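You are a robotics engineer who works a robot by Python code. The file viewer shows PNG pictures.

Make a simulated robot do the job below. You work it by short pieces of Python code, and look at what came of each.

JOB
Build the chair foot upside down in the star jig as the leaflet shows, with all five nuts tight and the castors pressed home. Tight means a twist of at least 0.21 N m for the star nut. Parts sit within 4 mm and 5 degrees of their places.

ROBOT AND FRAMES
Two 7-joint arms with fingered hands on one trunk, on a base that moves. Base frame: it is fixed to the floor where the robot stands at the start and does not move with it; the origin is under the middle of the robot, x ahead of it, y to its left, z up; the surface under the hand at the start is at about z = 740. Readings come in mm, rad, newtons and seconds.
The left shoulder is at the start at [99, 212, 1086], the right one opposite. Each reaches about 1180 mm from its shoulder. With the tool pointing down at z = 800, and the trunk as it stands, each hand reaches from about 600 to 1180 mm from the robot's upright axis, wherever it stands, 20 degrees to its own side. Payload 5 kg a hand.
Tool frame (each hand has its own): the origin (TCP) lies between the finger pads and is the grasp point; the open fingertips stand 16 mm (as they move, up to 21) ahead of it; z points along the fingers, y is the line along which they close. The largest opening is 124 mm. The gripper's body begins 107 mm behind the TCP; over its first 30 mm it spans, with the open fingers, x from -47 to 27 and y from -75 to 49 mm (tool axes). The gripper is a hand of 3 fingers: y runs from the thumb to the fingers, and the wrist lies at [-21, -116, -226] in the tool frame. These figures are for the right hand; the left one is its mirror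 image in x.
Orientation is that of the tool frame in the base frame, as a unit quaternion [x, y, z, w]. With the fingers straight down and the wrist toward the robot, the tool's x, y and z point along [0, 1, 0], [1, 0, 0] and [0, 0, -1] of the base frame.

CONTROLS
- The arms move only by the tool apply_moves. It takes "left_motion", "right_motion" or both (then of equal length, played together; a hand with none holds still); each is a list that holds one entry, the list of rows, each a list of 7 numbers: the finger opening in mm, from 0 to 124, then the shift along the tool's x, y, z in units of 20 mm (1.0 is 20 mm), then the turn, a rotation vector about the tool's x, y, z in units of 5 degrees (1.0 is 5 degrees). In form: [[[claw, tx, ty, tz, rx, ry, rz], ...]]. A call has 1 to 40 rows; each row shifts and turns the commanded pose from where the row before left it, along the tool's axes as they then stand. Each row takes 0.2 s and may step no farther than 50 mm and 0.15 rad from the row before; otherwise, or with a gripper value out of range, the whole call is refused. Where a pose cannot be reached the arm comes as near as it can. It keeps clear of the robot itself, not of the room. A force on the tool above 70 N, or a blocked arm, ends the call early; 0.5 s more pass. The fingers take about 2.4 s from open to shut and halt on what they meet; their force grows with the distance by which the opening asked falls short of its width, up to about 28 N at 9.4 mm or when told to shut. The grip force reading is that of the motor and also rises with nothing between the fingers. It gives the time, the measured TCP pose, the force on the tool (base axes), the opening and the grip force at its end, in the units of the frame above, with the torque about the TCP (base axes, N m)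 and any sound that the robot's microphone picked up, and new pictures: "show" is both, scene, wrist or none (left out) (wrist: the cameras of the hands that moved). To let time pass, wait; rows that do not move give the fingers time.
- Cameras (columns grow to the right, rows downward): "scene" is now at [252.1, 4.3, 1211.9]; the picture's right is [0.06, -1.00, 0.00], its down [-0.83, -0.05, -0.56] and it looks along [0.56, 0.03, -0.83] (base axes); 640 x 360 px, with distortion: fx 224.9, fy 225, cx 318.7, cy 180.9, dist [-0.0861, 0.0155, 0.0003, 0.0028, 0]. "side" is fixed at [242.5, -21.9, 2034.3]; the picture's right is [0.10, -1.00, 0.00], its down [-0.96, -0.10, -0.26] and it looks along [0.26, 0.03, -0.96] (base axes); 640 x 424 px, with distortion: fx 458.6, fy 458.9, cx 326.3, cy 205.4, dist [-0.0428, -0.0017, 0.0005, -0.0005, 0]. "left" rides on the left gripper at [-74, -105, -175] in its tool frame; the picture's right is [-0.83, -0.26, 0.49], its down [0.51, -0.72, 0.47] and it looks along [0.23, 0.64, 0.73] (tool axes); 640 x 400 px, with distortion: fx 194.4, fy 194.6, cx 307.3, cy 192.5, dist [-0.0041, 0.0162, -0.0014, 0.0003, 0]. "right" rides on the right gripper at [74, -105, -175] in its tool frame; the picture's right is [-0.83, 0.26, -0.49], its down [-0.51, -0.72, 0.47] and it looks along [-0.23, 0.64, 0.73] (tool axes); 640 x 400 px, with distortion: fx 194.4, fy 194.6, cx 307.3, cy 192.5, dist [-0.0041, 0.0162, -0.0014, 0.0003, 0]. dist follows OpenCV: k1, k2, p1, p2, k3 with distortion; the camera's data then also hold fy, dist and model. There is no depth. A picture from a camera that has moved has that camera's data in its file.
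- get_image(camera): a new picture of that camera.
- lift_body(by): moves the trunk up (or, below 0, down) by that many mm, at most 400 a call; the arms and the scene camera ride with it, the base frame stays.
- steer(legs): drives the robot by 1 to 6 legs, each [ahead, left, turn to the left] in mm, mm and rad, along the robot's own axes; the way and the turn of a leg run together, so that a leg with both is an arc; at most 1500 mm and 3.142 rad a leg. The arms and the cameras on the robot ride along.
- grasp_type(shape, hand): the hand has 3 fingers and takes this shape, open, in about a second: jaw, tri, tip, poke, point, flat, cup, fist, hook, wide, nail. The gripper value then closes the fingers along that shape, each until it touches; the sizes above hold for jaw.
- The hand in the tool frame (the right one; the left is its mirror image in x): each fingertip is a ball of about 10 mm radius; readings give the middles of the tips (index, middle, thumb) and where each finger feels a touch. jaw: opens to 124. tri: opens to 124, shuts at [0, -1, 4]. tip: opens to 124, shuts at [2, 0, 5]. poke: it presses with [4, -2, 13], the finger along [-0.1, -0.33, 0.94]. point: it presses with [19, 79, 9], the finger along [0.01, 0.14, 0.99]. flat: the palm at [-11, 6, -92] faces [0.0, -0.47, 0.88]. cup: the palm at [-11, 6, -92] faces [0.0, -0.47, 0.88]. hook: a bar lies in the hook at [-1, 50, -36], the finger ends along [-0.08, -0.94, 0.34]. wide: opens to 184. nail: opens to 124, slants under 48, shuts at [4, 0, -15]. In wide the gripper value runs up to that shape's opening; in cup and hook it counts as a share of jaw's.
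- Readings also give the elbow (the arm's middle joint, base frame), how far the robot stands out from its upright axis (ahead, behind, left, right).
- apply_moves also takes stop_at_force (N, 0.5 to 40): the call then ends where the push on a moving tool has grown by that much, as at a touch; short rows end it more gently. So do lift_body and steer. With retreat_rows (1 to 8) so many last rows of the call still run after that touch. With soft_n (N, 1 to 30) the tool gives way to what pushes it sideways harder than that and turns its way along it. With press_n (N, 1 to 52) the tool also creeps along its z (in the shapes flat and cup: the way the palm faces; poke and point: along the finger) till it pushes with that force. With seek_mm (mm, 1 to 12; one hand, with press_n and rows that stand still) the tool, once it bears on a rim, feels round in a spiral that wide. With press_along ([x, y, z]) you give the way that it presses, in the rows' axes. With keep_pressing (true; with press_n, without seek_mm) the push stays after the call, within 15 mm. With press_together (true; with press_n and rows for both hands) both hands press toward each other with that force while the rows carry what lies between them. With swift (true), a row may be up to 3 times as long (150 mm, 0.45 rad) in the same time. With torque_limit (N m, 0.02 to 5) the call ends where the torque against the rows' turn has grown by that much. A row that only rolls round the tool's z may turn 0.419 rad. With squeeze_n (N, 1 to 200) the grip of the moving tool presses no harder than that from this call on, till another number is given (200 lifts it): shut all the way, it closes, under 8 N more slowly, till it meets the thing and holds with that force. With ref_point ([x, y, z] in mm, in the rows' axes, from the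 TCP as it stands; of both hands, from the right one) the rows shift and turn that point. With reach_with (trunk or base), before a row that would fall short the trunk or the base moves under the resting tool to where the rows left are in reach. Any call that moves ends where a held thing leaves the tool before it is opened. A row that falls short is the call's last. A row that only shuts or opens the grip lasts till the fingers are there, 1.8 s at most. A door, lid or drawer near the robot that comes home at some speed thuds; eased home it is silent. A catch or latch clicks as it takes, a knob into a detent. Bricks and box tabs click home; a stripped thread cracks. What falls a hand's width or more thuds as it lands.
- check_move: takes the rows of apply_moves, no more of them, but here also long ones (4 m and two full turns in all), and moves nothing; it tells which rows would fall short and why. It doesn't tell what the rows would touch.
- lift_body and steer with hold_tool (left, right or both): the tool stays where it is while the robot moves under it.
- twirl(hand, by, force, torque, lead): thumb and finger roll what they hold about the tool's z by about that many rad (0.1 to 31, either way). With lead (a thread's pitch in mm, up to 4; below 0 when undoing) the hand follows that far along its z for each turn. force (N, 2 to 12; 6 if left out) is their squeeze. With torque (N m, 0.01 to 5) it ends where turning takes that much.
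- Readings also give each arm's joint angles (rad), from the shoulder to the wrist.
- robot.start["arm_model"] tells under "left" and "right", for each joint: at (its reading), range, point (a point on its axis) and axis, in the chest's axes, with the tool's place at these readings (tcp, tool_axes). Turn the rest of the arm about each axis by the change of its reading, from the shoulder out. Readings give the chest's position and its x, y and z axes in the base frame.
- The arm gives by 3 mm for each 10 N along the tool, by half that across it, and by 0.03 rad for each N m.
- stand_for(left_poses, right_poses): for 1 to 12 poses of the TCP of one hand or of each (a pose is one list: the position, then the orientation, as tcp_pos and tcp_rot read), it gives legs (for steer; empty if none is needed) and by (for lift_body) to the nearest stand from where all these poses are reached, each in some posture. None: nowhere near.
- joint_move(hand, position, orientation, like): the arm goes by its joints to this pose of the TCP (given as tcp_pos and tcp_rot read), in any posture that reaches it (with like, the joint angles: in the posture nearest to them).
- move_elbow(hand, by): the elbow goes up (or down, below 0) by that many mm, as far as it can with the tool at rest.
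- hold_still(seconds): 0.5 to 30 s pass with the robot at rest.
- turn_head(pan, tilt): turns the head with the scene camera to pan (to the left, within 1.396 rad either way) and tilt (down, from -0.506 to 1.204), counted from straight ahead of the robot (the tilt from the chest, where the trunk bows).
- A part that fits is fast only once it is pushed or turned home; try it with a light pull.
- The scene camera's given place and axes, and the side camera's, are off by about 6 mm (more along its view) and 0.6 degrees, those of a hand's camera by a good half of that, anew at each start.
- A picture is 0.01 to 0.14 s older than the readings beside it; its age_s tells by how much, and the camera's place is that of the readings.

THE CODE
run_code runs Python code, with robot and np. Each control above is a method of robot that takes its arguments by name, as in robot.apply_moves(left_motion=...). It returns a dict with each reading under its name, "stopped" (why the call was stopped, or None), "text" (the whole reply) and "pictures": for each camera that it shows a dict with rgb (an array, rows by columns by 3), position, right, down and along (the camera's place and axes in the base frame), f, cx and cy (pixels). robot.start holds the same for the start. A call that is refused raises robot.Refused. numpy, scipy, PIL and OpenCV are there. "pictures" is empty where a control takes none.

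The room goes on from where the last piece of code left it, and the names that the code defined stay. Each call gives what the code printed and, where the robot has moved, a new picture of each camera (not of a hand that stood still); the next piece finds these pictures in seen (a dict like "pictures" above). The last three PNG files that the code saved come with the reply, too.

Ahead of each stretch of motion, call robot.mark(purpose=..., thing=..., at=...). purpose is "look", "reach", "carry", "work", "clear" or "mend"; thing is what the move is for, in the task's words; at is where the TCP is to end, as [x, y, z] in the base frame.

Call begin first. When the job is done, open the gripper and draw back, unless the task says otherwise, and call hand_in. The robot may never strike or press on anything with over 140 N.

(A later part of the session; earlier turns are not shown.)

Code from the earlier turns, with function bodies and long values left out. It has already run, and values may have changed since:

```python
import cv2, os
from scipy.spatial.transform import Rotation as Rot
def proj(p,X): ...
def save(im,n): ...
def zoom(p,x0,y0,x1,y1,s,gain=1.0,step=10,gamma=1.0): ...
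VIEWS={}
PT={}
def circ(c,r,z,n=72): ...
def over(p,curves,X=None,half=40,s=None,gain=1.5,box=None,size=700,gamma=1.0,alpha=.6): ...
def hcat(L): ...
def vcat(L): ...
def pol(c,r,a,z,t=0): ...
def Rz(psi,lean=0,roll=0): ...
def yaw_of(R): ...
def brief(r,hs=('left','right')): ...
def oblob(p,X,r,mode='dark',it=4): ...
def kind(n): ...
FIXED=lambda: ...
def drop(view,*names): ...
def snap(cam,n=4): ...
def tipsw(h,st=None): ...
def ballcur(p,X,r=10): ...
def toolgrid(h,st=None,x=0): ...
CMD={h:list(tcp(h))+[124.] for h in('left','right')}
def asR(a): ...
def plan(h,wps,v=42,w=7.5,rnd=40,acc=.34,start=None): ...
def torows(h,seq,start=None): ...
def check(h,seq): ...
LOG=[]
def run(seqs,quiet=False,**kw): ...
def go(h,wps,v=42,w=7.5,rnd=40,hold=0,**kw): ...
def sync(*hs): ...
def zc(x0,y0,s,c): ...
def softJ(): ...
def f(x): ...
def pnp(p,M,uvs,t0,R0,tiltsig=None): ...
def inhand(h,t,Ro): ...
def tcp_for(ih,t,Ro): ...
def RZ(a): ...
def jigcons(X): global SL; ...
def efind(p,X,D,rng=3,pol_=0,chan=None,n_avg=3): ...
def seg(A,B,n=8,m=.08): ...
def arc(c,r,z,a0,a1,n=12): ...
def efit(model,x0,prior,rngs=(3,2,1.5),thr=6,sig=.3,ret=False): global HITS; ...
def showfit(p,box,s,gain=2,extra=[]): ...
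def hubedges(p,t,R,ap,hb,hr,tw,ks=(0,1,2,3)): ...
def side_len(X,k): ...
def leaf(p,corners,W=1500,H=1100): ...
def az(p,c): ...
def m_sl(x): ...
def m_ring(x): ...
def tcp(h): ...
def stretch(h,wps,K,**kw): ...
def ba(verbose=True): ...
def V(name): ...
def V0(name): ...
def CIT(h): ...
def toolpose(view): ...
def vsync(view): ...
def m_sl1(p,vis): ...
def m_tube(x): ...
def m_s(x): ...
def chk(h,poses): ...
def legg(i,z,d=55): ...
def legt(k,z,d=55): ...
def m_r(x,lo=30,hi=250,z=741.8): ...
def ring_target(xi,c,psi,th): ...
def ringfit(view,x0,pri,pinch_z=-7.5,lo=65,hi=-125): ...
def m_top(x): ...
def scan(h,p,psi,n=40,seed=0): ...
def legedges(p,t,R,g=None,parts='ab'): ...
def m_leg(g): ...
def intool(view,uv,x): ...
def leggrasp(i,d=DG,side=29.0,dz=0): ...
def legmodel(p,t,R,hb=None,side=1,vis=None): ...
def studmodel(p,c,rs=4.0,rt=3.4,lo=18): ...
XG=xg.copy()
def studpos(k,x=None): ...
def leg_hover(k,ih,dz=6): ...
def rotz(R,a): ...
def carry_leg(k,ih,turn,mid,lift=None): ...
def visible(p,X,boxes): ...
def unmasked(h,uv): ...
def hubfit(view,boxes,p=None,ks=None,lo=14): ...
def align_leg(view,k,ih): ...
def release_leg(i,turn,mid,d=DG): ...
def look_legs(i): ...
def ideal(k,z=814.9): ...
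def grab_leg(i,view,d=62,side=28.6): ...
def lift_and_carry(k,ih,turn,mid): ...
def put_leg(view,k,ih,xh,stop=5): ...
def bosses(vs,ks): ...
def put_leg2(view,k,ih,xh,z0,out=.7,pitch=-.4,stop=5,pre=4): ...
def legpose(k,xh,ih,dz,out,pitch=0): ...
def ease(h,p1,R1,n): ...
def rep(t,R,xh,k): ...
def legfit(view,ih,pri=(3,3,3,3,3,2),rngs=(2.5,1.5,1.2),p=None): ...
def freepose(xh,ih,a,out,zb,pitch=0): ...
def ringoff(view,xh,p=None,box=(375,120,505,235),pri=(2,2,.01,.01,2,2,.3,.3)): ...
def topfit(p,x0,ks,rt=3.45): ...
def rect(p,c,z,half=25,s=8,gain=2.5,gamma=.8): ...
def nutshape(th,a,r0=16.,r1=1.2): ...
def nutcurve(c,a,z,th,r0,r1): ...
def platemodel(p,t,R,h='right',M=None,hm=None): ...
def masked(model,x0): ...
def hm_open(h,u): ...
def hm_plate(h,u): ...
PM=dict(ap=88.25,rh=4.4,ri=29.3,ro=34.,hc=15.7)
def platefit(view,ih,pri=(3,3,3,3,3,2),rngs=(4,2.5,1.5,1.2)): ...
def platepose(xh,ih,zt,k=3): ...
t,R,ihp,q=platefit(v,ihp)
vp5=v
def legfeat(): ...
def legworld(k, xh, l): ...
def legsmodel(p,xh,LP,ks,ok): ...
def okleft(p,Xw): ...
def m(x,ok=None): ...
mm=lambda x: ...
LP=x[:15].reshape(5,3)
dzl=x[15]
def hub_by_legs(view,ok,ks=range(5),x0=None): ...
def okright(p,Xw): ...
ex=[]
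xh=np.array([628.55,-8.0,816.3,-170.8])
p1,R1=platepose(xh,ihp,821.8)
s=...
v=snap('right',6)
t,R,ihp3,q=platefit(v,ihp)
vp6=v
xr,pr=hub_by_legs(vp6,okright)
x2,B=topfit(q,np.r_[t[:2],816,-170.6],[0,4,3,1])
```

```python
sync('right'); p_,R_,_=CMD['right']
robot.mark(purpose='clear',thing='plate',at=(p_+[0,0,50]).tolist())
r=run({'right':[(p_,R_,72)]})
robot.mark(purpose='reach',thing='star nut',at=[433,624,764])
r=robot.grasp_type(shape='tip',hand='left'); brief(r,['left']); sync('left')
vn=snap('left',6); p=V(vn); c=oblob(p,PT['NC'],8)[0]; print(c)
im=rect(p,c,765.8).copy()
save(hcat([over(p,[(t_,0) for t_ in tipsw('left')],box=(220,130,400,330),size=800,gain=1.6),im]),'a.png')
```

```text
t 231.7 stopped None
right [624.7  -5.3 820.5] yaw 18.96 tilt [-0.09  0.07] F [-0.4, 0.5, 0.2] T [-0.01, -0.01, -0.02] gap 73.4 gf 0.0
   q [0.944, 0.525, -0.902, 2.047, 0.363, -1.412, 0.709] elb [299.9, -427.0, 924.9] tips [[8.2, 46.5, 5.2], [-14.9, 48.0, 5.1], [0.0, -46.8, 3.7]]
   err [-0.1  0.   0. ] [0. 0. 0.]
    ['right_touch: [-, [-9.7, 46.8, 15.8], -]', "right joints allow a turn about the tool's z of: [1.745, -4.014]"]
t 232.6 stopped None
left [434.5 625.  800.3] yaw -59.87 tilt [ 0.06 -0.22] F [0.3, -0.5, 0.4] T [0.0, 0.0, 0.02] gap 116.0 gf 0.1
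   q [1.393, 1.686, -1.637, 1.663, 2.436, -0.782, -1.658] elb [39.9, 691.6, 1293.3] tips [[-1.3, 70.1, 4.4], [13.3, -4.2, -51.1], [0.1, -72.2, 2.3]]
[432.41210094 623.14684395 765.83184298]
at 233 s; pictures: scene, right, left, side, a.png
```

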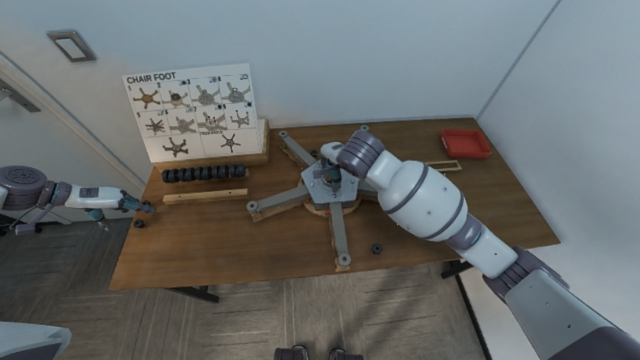

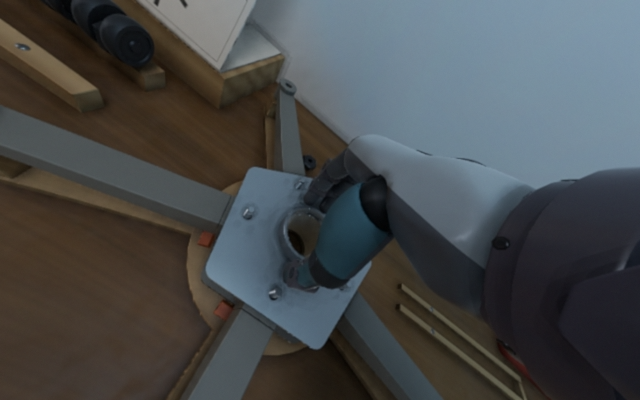

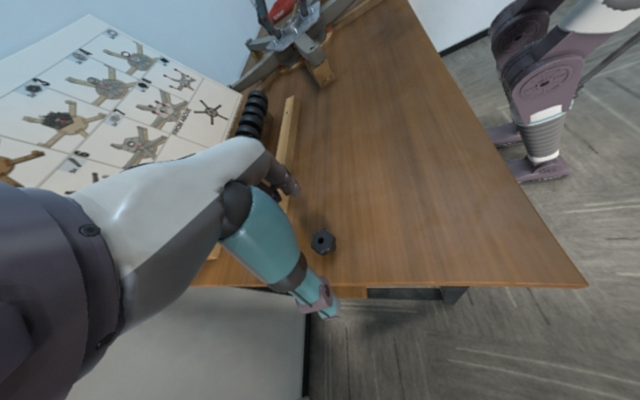

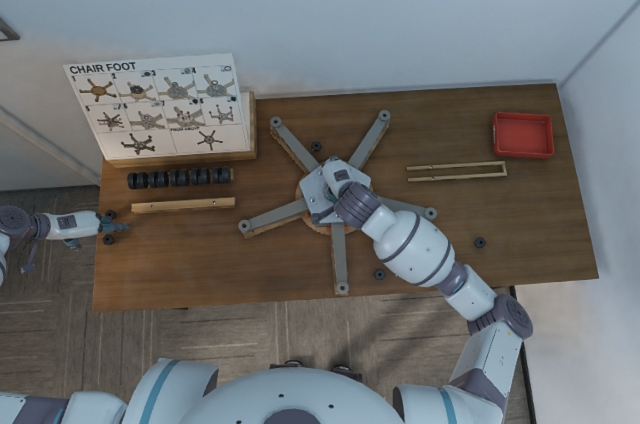

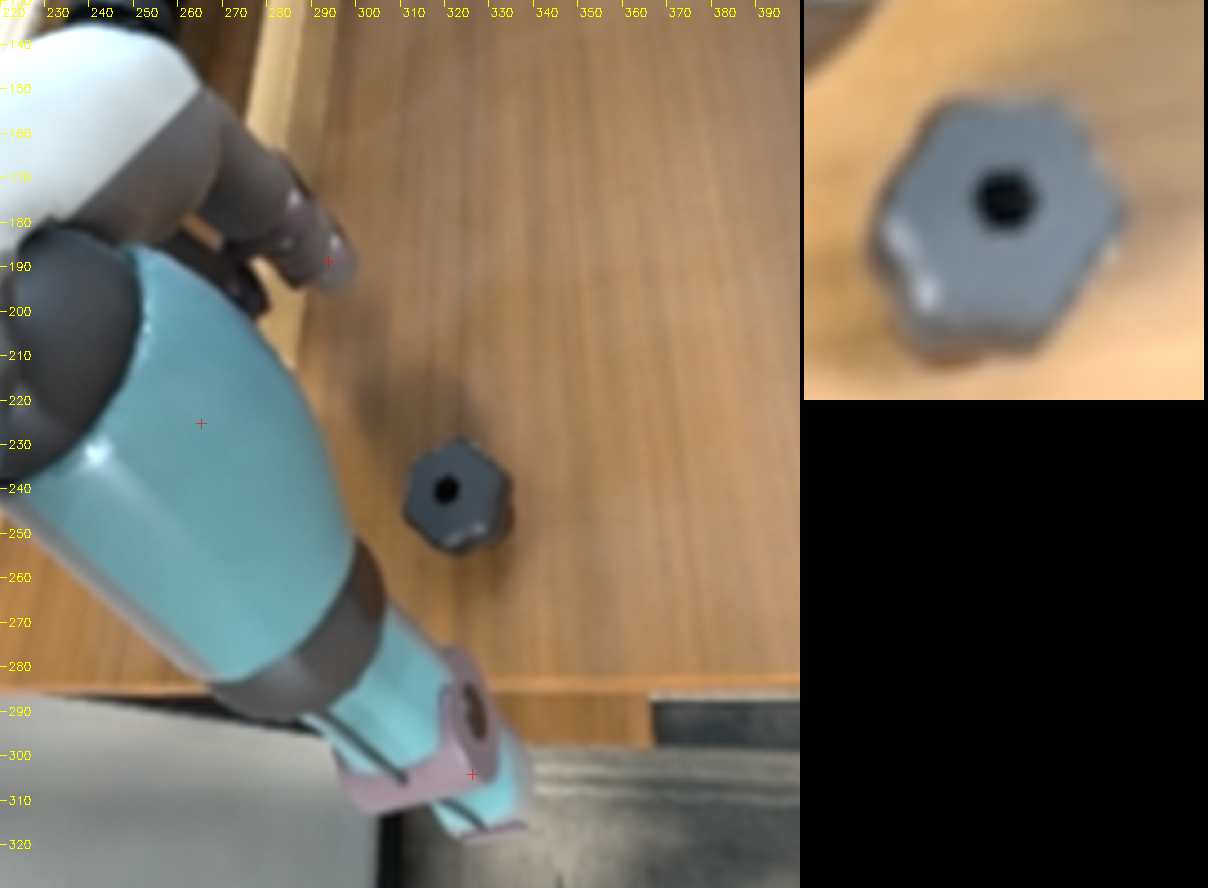

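```python
def nutfit(view,c0,a0,p=None):
    p=p or V(view); c0=oblob(p,c0,8)[0]; azc=np.radians(az(p,c0))
    def m(x):
        c=c0[:2]+x[:2]; th=azc+np.radians(np.linspace(85,275,26))
        return [(p,*nutcurve(c,x[2]+30,c0[2]-.7,th,14.2+x[3],1.0),{}),(p,*arc(c,3.9+x[4],c0[2],0,330,12),dict(n_avg=1))]
    best=max(np.arange(a0-30,a0+30,5),key=lambda a:sum(np.minimum(efind(p,X,D,.4,**o)[2],60).sum() for _,X,D,o in m(np.array([0,0,a,0,0.]))))
    x=efit(m,[0,0,best,0,0],[2,2,10,.5,.5],(1.5,1.2,1)); u=proj(p,c0).astype(int)
    return np.r_[c0[:2]+x[:2],c0[2]],x[2],showfit(p,(u[0]-22,u[1]-22,u[0]+22,u[1]+22),10,2)
c,a,im=nutfit(vn,PT['NC'],-60); print(c,a)
def nutgrasp(h,c,a):
    R=Rz(a); return np.array([c[0],c[1],c[2]-2.3])-R.apply([1 if h=='right' else -1,-.7,0]),R
vsync(vn); gp,gR=nutgrasp('left',c,a); CMD['left'][2]=116
sl=plan('left',[(gp+[0,0,22],gR,60,5),(gp,None,42,6)],rnd=6)
p_,R_,_=CMD['right']; hr=np.array([530.5,-432.2,803])
sr=plan('right',[(p_+[0,0,48],None,None,16),(hr+[8,40,58],Rz(8),None),(hr,Rz(7),None,16)],v=40,rnd=[22,35])
print(len(sl),len(sr),check('right',sr).split('\n')[0],[(int(a_[0][1]),int(a_[0][2])) for a_ in sr])
robot.mark(purpose='reach',thing='star nuts',at=gp.tolist())
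r=run({'left':sl,'right':sr})
vn2=snap('left',4); p=V(vn2); c2=oblob(p,c,8)[0]; tp,tR=toolpose(vn2); print(tR.inv().apply(c2-tp))
save(hcat([im,over(p,[(t_,0) for t_ in tipsw('left')],box=(260,180,360,290),size=700,gain=1.8)]),'a.png')
```

```text
efit n 38 med 0.21 out 0 x [ -0.42   0.21 -61.52   0.35  -0.23] sd [0.19 0.13 1.56 0.15 0.15]
[431.99549749 623.35601697 765.83184298] -61.51670307089447
vsync [-0.7 -0.4  0.4] [-0.05 -0.02  0.01]
8 19 every row is in reach [(-5, 827), (-5, 843), (-7, 858), (-22, 867), (-54, 867), (-93, 866), (-132, 866), (-171, 865), (-210, 864), (-249, 863), (-288, 863), (-327, 862), (-363, 861), (-386, 855), (-399, 846), (-410, 834), (-419, 821), (-428, 808), (-432, 803)]
t 238.9 stopped None
left [432.7 622.  765.6] yaw -61.51 tilt [0. 0.] F [-0.1, -0.2, 0.2] T [-0.01, -0.01, 0.04] gap 43.4 gf 0.1
   q [1.365, 1.639, -1.667, 1.62, 2.477, -0.757, -1.742] elb [62.5, 691.4, 1276.5] tips [[-0.9, 29.8, 5.3], [13.0, -4.5, -57.2], [-0.2, -31.7, 2.9]]
right [ 528.4 -433.7  804.5] yaw 6.81 tilt [-0.32 -0.02] F [0.3, 0.0, -0.3] T [0.02, -0.01, 0.01] gap 72.4 gf 0.1
   q [0.33, 1.501, -0.499, 2.138, 0.627, -0.644, 0.913] elb [85.4, -686.2, 1227.2] tips [[8.2, 46.5, 5.2], [-14.2, 45.6, 5.2], [0.0, -46.8, 3.7]]
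   err [-0.51 -1.22  2.07] [0.   0.   0.01]
   err [-2.1 -1.5  1.5] [-0.02  0.32 -0.19]
    ["left joints allow a turn about the tool's z of: [2.269, -0.698]", "right joints allow a turn about the tool's z of: [2.269, -0.175]"]
[ 0.16500425 -0.05747945 -1.01239129]
at 239 s; pictures: scene, right, left, side, a.png
```

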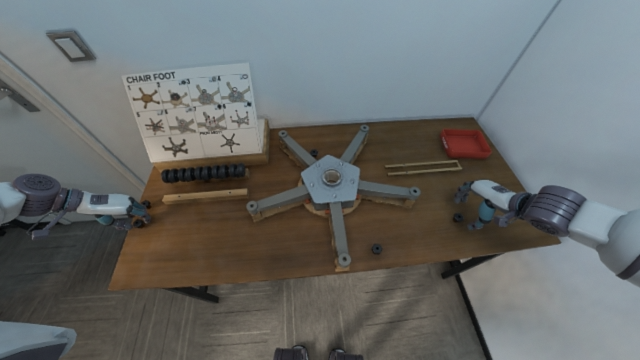

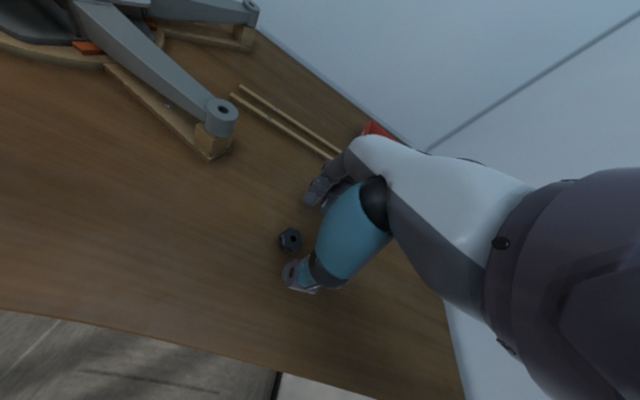

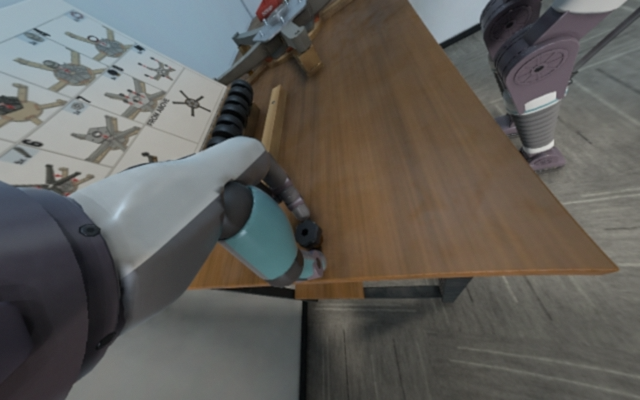

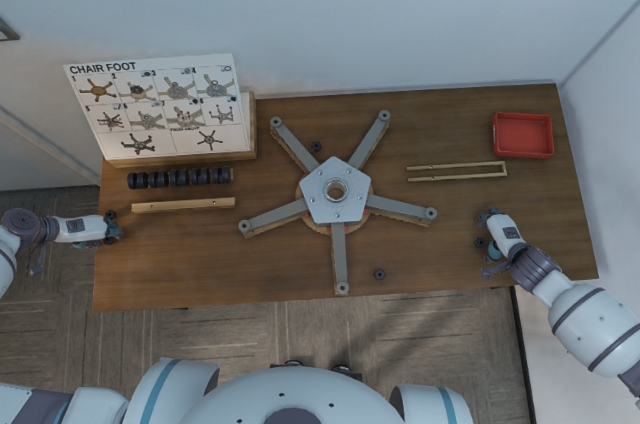

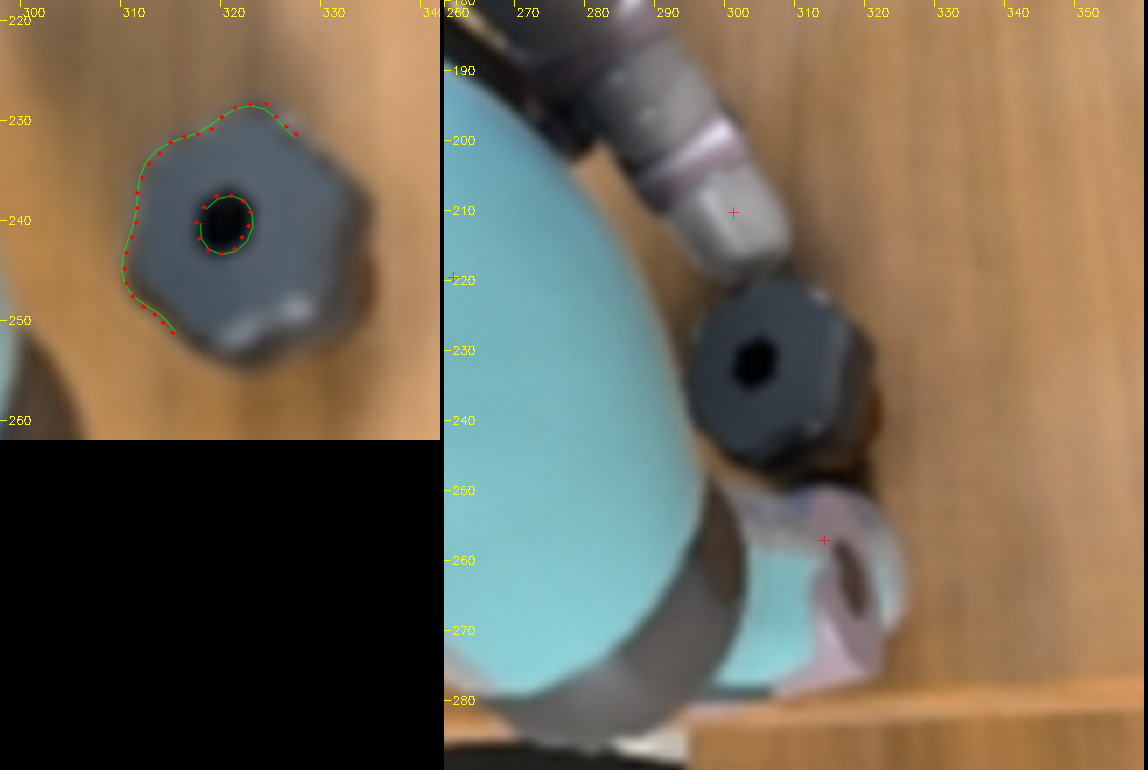

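```python
T=[]; th=np.linspace(0,2*np.pi,73)
for vw,n,a_ in [(vn2,'NC',-61),('left81','ND',-67),('left81','NC',-61),('left84','NA',6),('left82','NA',6),('right90','NA',6)]:
    q=V(vw); c_=oblob(q,PT[n],8)[0]
    cur=[(nutcurve(c_,a_+30,765,th,14.5,1.)[0],1),(nutcurve(c_,a_+30,752,th,14.5,1.)[0],2),(circ(c_,9,740),0),(circ(c_,9,743),4)]
    d=np.linalg.norm(q['position']-c_); T.append(over(q,cur,X=c_-[0,0,10],half=int(7000/d),size=440,gain=2.5,gamma=.8,alpha=.4))
save(vcat([hcat(T[:3]),hcat(T[3:])]),'a.png')
```

```text
at 239 s; pictures: a.png
```

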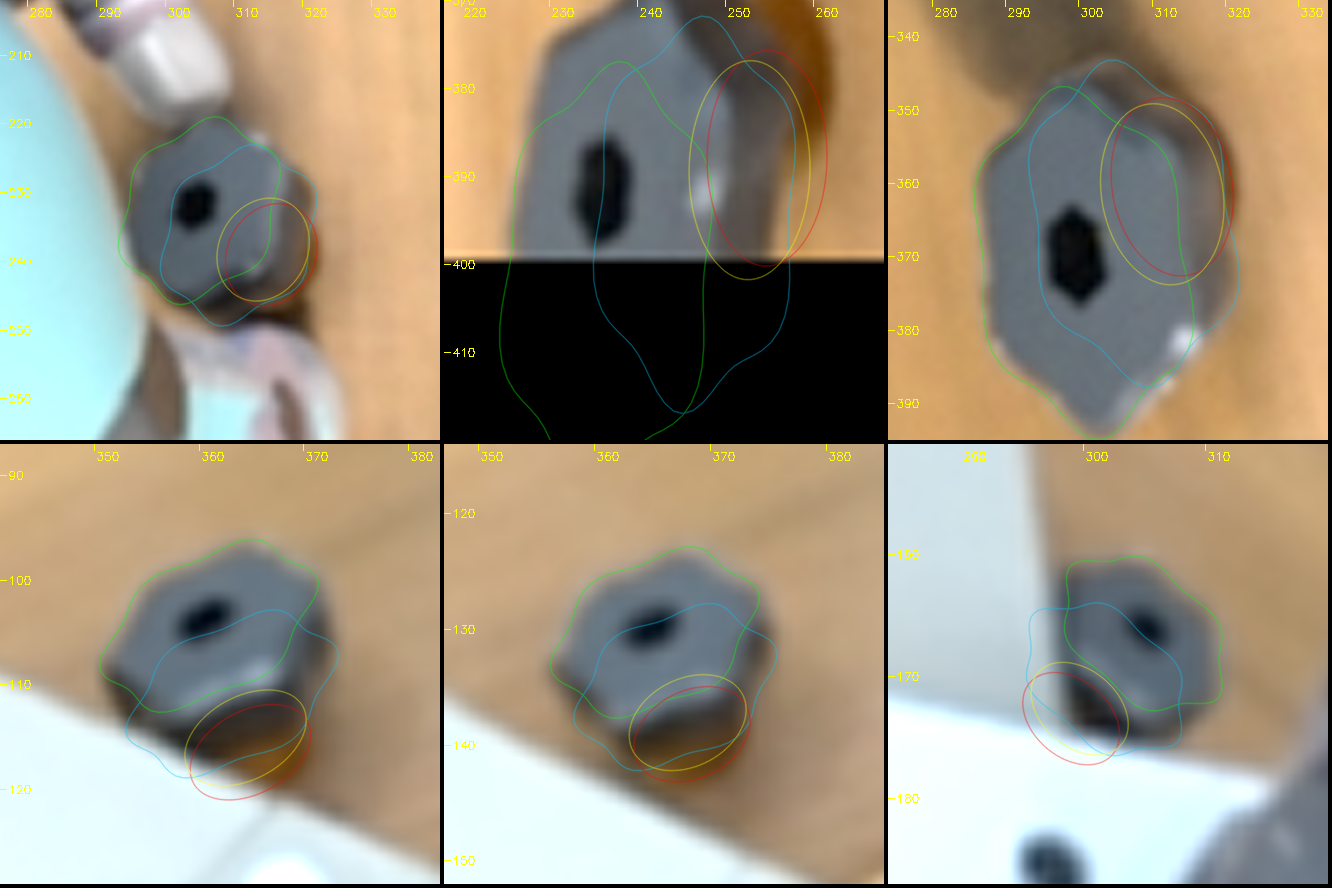

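```python
ihn0=(tR.inv().apply(c2-tp),tR.inv()*RZ(a))
p_,R_,_=CMD['left']
r=run({'left':[(p_,R_,0)]*2},squeeze_n=10)
vn3=snap('left',6); p=V(vn3)
def nutcurves(t,R):
    th=np.linspace(0,2*np.pi,73); W=lambda X:t+R.apply(X)
    return [(W(nutcurve([0,0],30,-.8,th,14.5,1.)[0]),1),(W(nutcurve([0,0],30,-11.8,th,14.5,1.)[0]),2),(W(circ([0,0],9,-26)),0),(W(circ([0,0],3.7,0)),4)]
def nutshow(view,ih,size=640,extra=[],half=28):
    p=V(view); tp,tR=toolpose(view); t=tp+tR.apply(ih[0]); R=tR*ih[1]
    return over(p,nutcurves(t,R)+extra,X=t-[0,0,10],half=half,size=size,gain=2.5,gamma=.8,alpha=.35)
save(hcat([nutshow(vn2,ihn0),nutshow(vn3,ihn0)]),'a.png')
```

```text
t 240.9 stopped None
left [432.6 622.  765.8] yaw -61.51 tilt [0. 0.] F [0.4, 1.1, -0.2] T [-0.01, -0.01, -0.01] gap 26.5 gf 10.1
   q [1.365, 1.639, -1.667, 1.62, 2.477, -0.757, -1.74] elb [62.5, 691.4, 1276.5] tips [[-2.2, 23.6, 5.8], [12.6, -5.1, -67.5], [0.5, -24.4, 1.8]]
   err [-0.61 -1.22  2.27] [0.   0.   0.01]
    ['left_touch: [[-0.7, 16.0, 5.4], -, [0.6, -14.5, 4.0]]', "left joints allow a turn about the tool's z of: [2.269, -0.698]"]
at 241 s; pictures: scene, left, side, a.png
```

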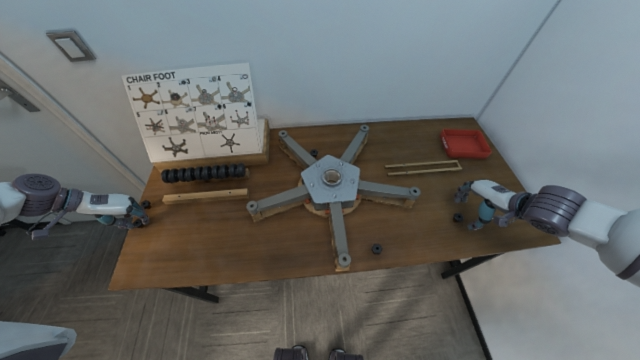

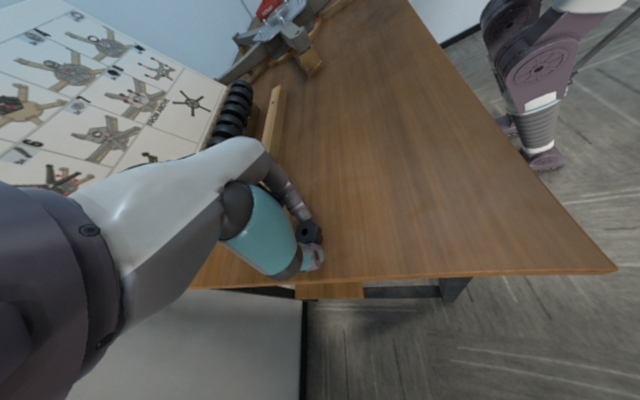

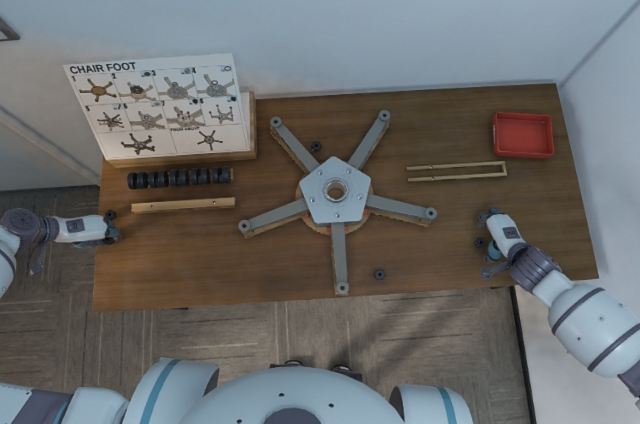

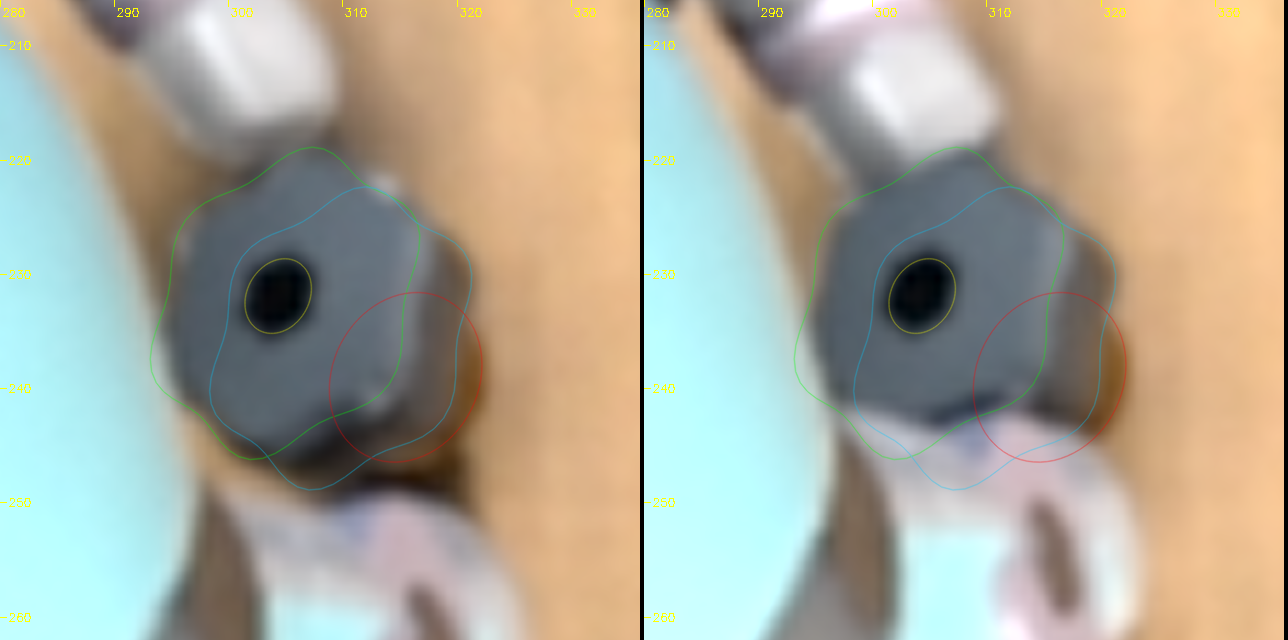

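```python
robot.mark(purpose='reach',thing='star nut',at=[530,-432,764])
r=robot.grasp_type(shape='tip',hand='right'); brief(r,['right']); sync('right')
vr=snap('right',6); cE,aE,im=nutfit(vr,PT['NE'],7); print(cE,aE); save(im,'b.png')
NH=26.
def nutpose(S,ih,dz,psi):
    """nut upright with its foot dz over stud tip S, hand yaw psi"""
    R0=ih[1].inv(); R=rotz(R0,psi-yaw_of(R0)); return np.array(S)+[0,0,NH+dz]-R.apply(ih[0]),R
XG2=np.array([627.6,-8.3,815.7,-170.85])
vsync(vn3); pe,Re=nutpose(studpos(4,XG2),ihn0,4.5,15)
p_,R_,_=CMD['left']
sl=plan('left',[(p_+[0,0,14],None,None,9),(p_+[8,-25,102],rotz(R_,4),None,30),(pe+[-10,35,22],rotz(Re,-4),None),(pe+[0,0,10],Re,None,20),(pe,Re,None,6)],v=40,w=7.5,rnd=[8,50,30,8])
vsync(vr); gp,gR=nutgrasp('right',cE,aE); CMD['right'][2]=116
sr=plan('right',[(gp+[0,0,22],gR,60,5),(gp,None,42,6)],rnd=6)
print(len(sl),check('left',sl).split('\n')[0],check('right',sr).split('\n')[0],[(int(a_[0][1]),int(a_[0][2])) for a_ in sl])
```

```text
t 241.8 stopped None
right [ 528.5 -433.5  804.8] yaw 6.81 tilt [-0.32 -0.02] F [0.0, 0.2, -0.6] T [0.0, -0.01, 0.0] gap 116.4 gf 0.0
   q [0.33, 1.501, -0.499, 2.138, 0.625, -0.646, 0.913] elb [85.4, -686.2, 1227.2] tips [[-0.3, 70.9, 3.2], [-13.4, -3.6, -50.8], [0.6, -72.4, 1.9]]
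efit n 32 med 0.27 out 1 x [-0.26  0.9   8.38 -0.55 -0.08] sd [0.29 0.26 2.18 0.29 0.22]
[ 531.14492591 -430.40368645  765.78529651] 8.38304567863559
vsync [-0.2  2.4 -0.8] [ 0.05 -0.05 -0.13]
vsync [ 0.9  0.1 -0.4] [ 0.06  0.01 -0.  ]
24 every row is in reach every row is in reach [(624, 770), (623, 779), (620, 793), (612, 819), (601, 845), (578, 862), (542, 867), (505, 867), (469, 867), (432, 867), (395, 867), (358, 867), (321, 867), (284, 867), (247, 867), (210, 867), (174, 867), (137, 867), (105, 866), (84, 864), (66, 859), (55, 854), (53, 849), (53, 845)]
at 242 s; pictures: scene, right, side, b.png
```

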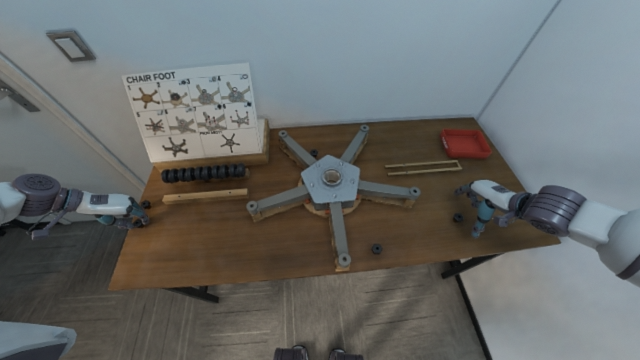

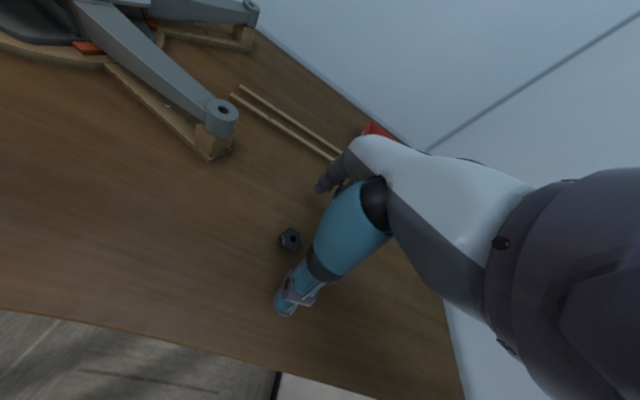

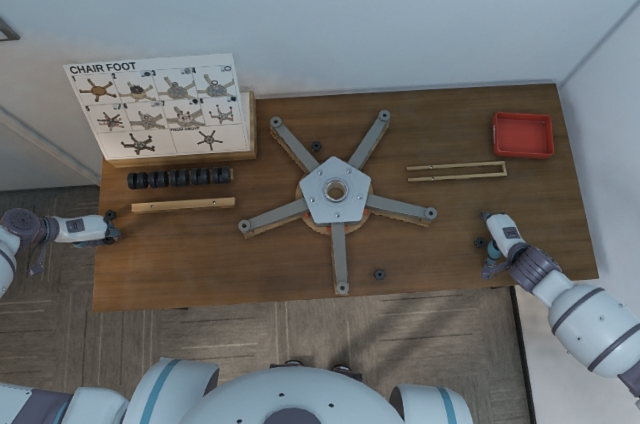

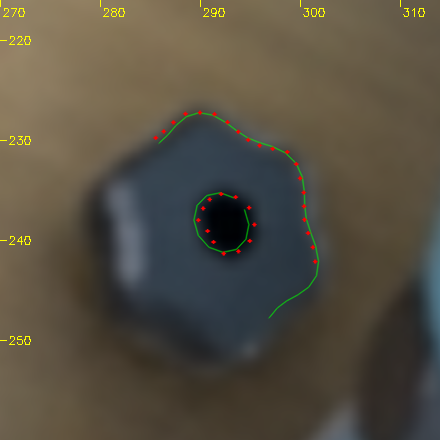

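```python
cE=oblob(V(vr),PT['NE'],8)[0]; gp,gR=nutgrasp('right',cE+[0,0,1],7.5)
sr=plan('right',[(gp+[0,0,22],gR,60,5),(gp,None,42,6)],rnd=6)
robot.mark(purpose='carry',thing='star nut',at=pe.tolist())
r=run({'left':sl,'right':sr})
vh=snap('left',8); p=V(vh)
save(hcat([nutshow(vn3,ihn0),nutshow(vh,ihn0)]),'a.png')
save(over(p,[(circ(studpos(k,XG2),2.9,XG2[2],16),0) for k in range(5)],box=(240,120,500,340),size=1300,gain=1.5),'b.png')
```

```text
t 247.3 stopped None
left [597.8  52.9 843.9] yaw 14.86 tilt [-0.18  0.14] F [-0.2, -0.1, 0.2] T [0.01, 0.0, -0.01] gap 27.4 gf 9.7
   q [1.316, 0.653, -1.358, 2.154, 0.38, -1.716, 1.59] elb [382.6, 476.4, 1043.0] tips [[-2.2, 23.6, 5.8], [12.7, -2.3, -70.4], [-0.9, -23.7, 4.2]]
right [ 531.9 -431.5  762.9] yaw 7.22 tilt [ 0.09 -0.08] F [-0.2, 0.1, -0.3] T [0.0, 0.02, 0.02] gap 41.4 gf 0.1
   q [0.325, 1.405, -0.52, 2.077, 0.572, -0.637, 0.866] elb [84.3, -681.9, 1182.1] tips [[1.1, 31.4, 4.8], [-13.5, -3.4, -57.7], [0.2, -31.7, 4.9]]
   err [ 2.05 -0.94 -1.29] [ 0.07  0.14 -0.14]
   err [-0.33  0.71 -1.59] [-0.08 -0.09 -0.28]
    ['left_touch: [[-0.8, 16.3, 4.6], -, [-1.7, -15.8, 5.4]]', "left joints allow a turn about the tool's z of: [4.712, -1.222]", "right joints allow a turn about the tool's z of: [1.571, -0.349]"]
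at 247 s; pictures: scene, right, left, side, a.png, b.png
```

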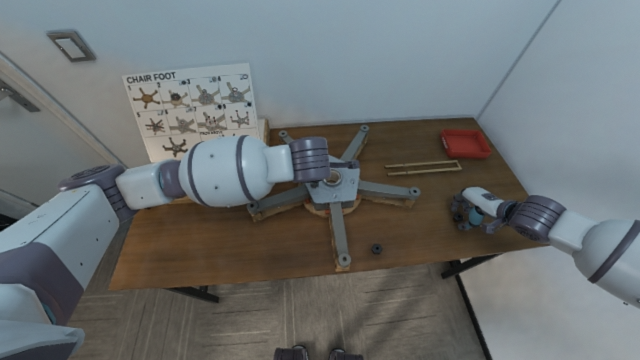

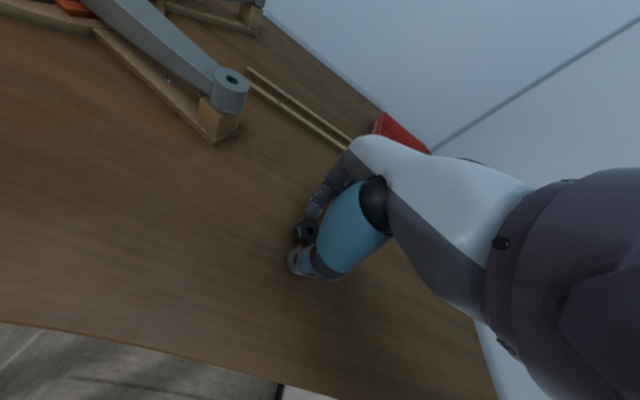

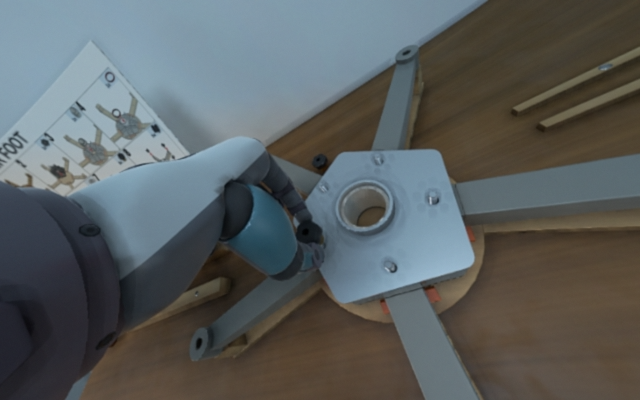

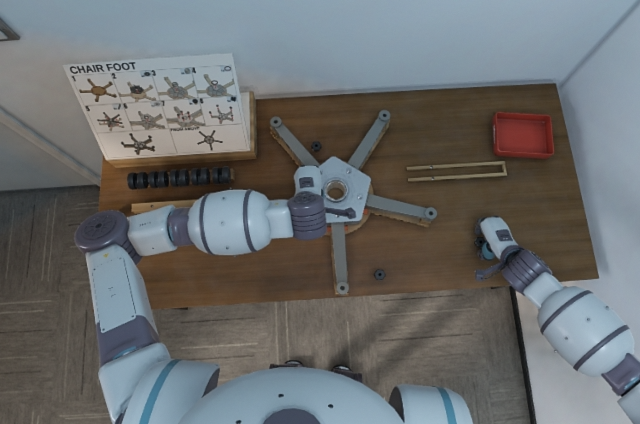

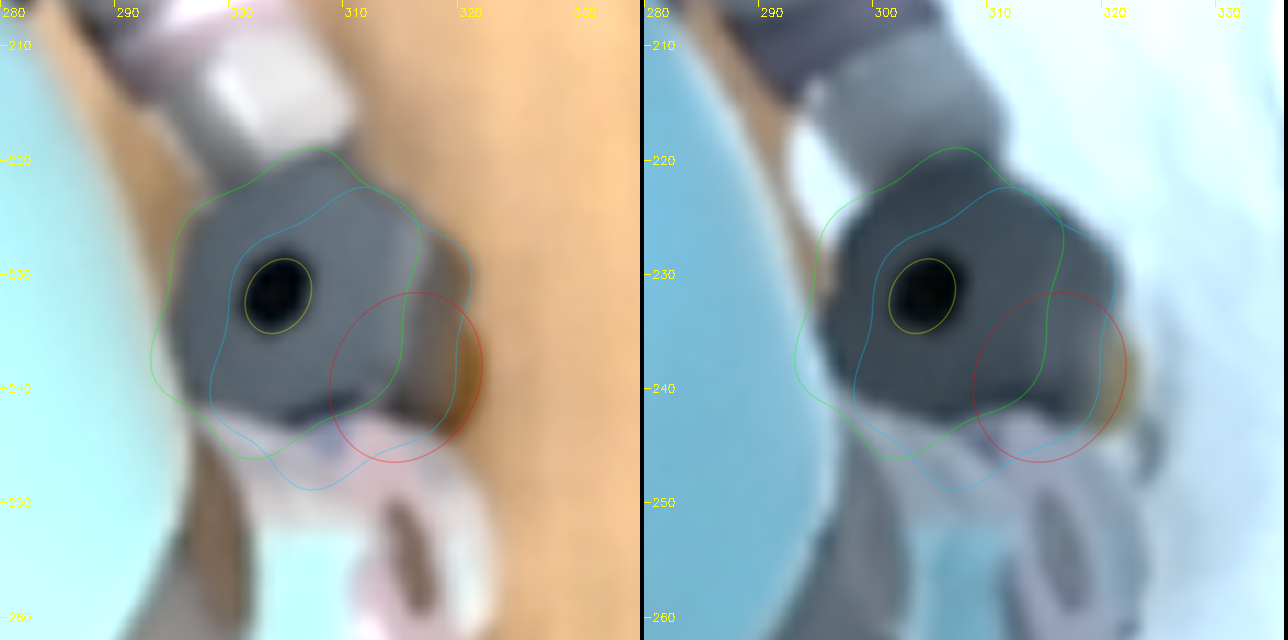

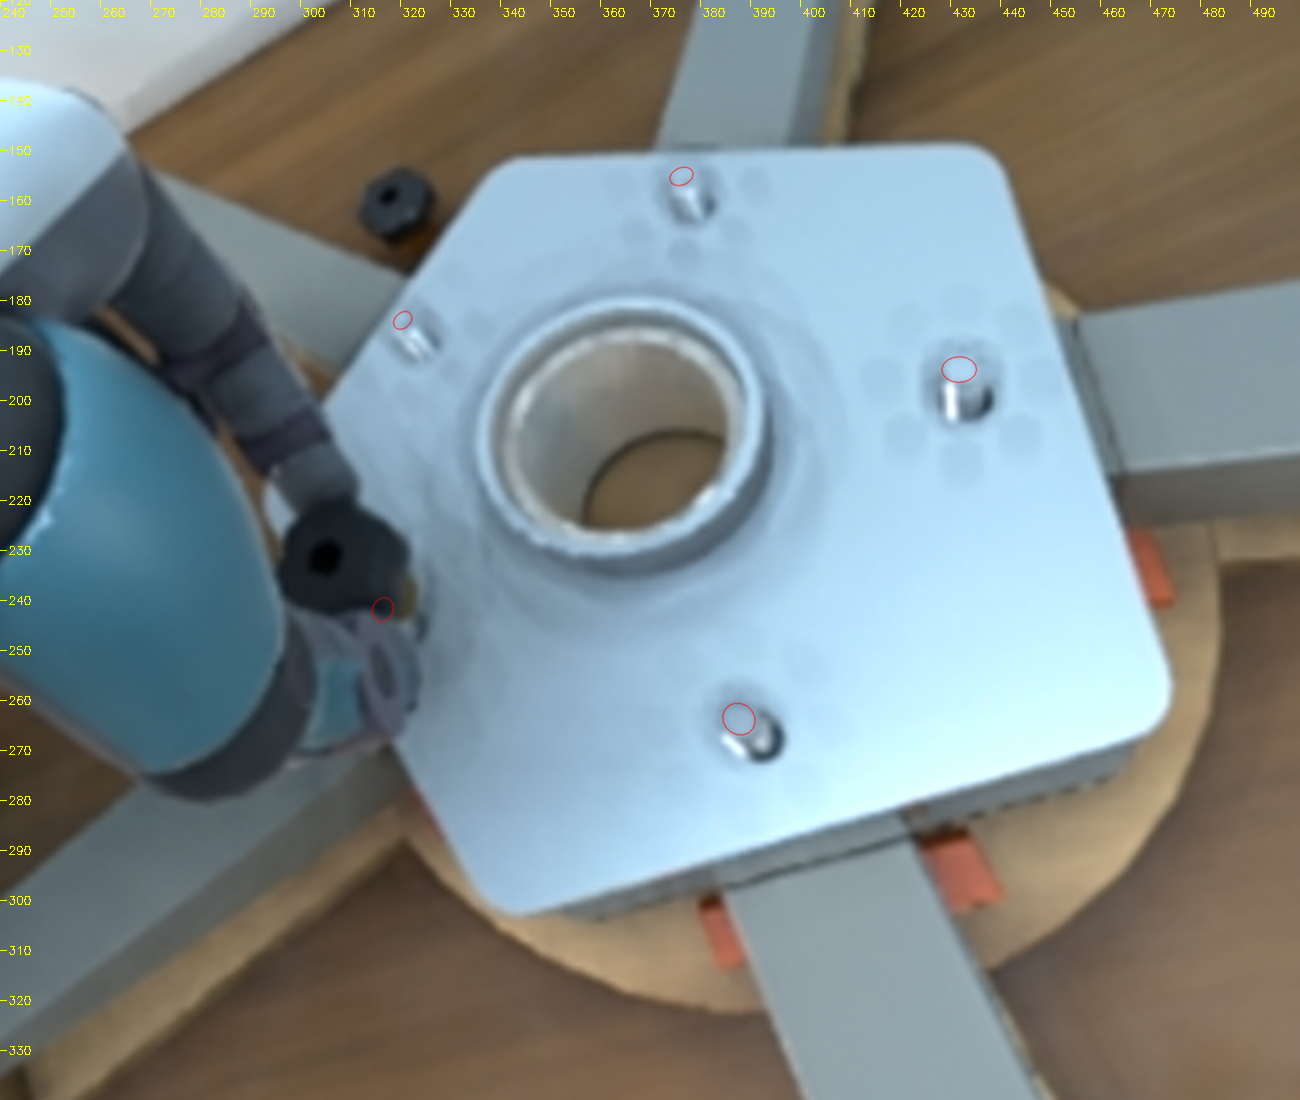

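```python
HT={'left':np.array([[0,400],[0,150],[245,130],[272,148],[312,205],[314,220],[326,230],[328,268],[300,282],[230,300],[100,400]],np.float32)}
HT['right']=np.c_[614.6-HT['left'][:,0]-3,HT['left'][:,1]].astype(np.float32); HT['right'][[0,1],0]=640
def hm_tip(h,u): return 8<u[0]<632 and 8<u[1]<392 and cv2.pointPolygonTest(HT[h],(float(u[0]),float(u[1])),True)<-1.5
NUTON=set()
def hub_by_plate(view,x0=None,show=True):
    p=V(view); h=VIEWS[view][0]; x0=np.r_[XG2[:2],801.5,XG2[3]] if x0 is None else x0
    boxes=[(np.r_[studpos(k,XG2)[:2],802],RZ(0),[-17,-17,0],[17,17,28]) for k in NUTON]+[(np.r_[studpos(k,XG2)[:2],802],RZ(0),[-6,-6,0],[6,6,16]) for k in range(5)]
    def m(x,first=False):
        L=[]; a=az(p,x)
        for k in range(5): L.append((p,*seg(pol(x,PM['ap'],x[3]+72*k,x[2],-54),pol(x,PM['ap'],x[3]+72*k,x[2],54),16,0),{}))
        L.append((p,*arc(x,29.3+x[4],x[2]+15.7+x[5],0,345,24),{}))
        if first: return [np.array([np.isfinite(u).all() and hm_tip(h,u) and visible(p,X,boxes) for u,X in zip(proj(p,l[1]),l[1])]) for l in L]
        return [(p,X[o_],D[o_],o) for (p_,X,D,o),o_ in zip(L,oks) if o_.any()]
    X0=np.r_[x0,0,0]; oks=m(X0,True)
    x=efit(m,X0,[4,4,3,1,.5,.5],(4,2.5,1.5,1.2),thr=5)
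    return x[:4],p
xpl,p=hub_by_plate(vh); A=showfit(p,(280,130,490,320),5,1.2)
x2,B=topfit(p,np.r_[xpl[:2],xpl[2]+14.2,xpl[3]],[0,1,2,3]); print(x2[:4]-xpl)
save(vcat([A,B]),'a.png')
def nut_inhand(view,ih,tilt=3):
    p=V(view); tp,tR=toolpose(view); h=VIEWS[view][0]
    def P(x): return tp+tR.apply(ih[0]+[x[0],x[1],0]),tR*Rot.from_rotvec(np.radians([x[2],x[3],0]))*ih[1]
    sg=1 if h=='left' else -1
    def m(x):
        t,R=P(x); W=lambda XD,o={}:(p,t+R.apply(XD[0]),R.apply(XD[1]),o)
        a0=np.degrees(np.arctan2(*(R.inv().apply(tR.apply([-sg,0,0])))[1::-1]))
        return [W(arc([0,0],3.7+x[4],0,0,330,12),dict(n_avg=1)),W(arc([0,0],9,-26,a0-sg*28,a0+sg*28,7),dict(chan=[.3,.3,1],n_avg=1))]
    x=efit(m,np.zeros(5),[2,2,tilt,tilt,.4],(1.5,1.2,1),thr=4); t,R=P(x); u=proj(p,t-[0,0,10]).astype(int)
    return t,R,(tR.inv().apply(t-tp),tR.inv()*R),showfit(p,(u[0]-20,u[1]-20,u[0]+20,u[1]+20),12,2)
T=[]
for v_ in(vn2,vn3,vh):
    t,R,ihn,im=nut_inhand(v_,ihn0); T.append(im); print(ihn[0].round(2),(ihn[0]+ihn[1].apply([0,0,-26])).round(2))
save(hcat(T),'b.png'); print('foot',t+R.apply([0,0,-26]),'stud',studpos(4,xpl),studpos(4,x2[:4]))
```

```text
efit n 82 med 0.12 out 3 x [ 626.52   -8.88  803.03 -170.57    0.01    0.16] sd [0.07 0.06 0.16 0.07 0.17 0.33]
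efit n 29 med 0.27 out 4 x [ 626.2    -9.63  816.86 -170.75    0.31] sd [0.26 0.18 0.5  0.13 0.12]
[-0.31541342 -0.75332082 13.82832315 -0.18430669]
efit n 19 med 0.06 out 0 x [-0.12 -0.11  0.42 -0.94  0.12] sd [0.16 0.16 1.53 0.59 0.11]
[ 0.04 -0.17 -1.01] [-0.42 -0.35 24.98]
efit n 19 med 0.08 out 0 x [ 0.03  0.48  3.78 -0.49  0.  ] sd [0.16 0.17 1.22 0.55 0.11]
[ 0.19  0.42 -1.01] [-0.06 -1.28 24.93]
efit n 19 med 0.09 out 0 x [-0.87 -0.04  4.39 -0.44  0.13] sd [0.18 0.2  1.28 0.6  0.13]
[-0.71 -0.1  -1.01] [-0.94 -2.08 24.91]
foot [596.24501274  51.63581851 819.9169842 ] stud [594.27267162  53.25396392 803.03046928] [594.15728219  52.60405146 816.85879243]
at 247 s; pictures: a.png, b.png
```

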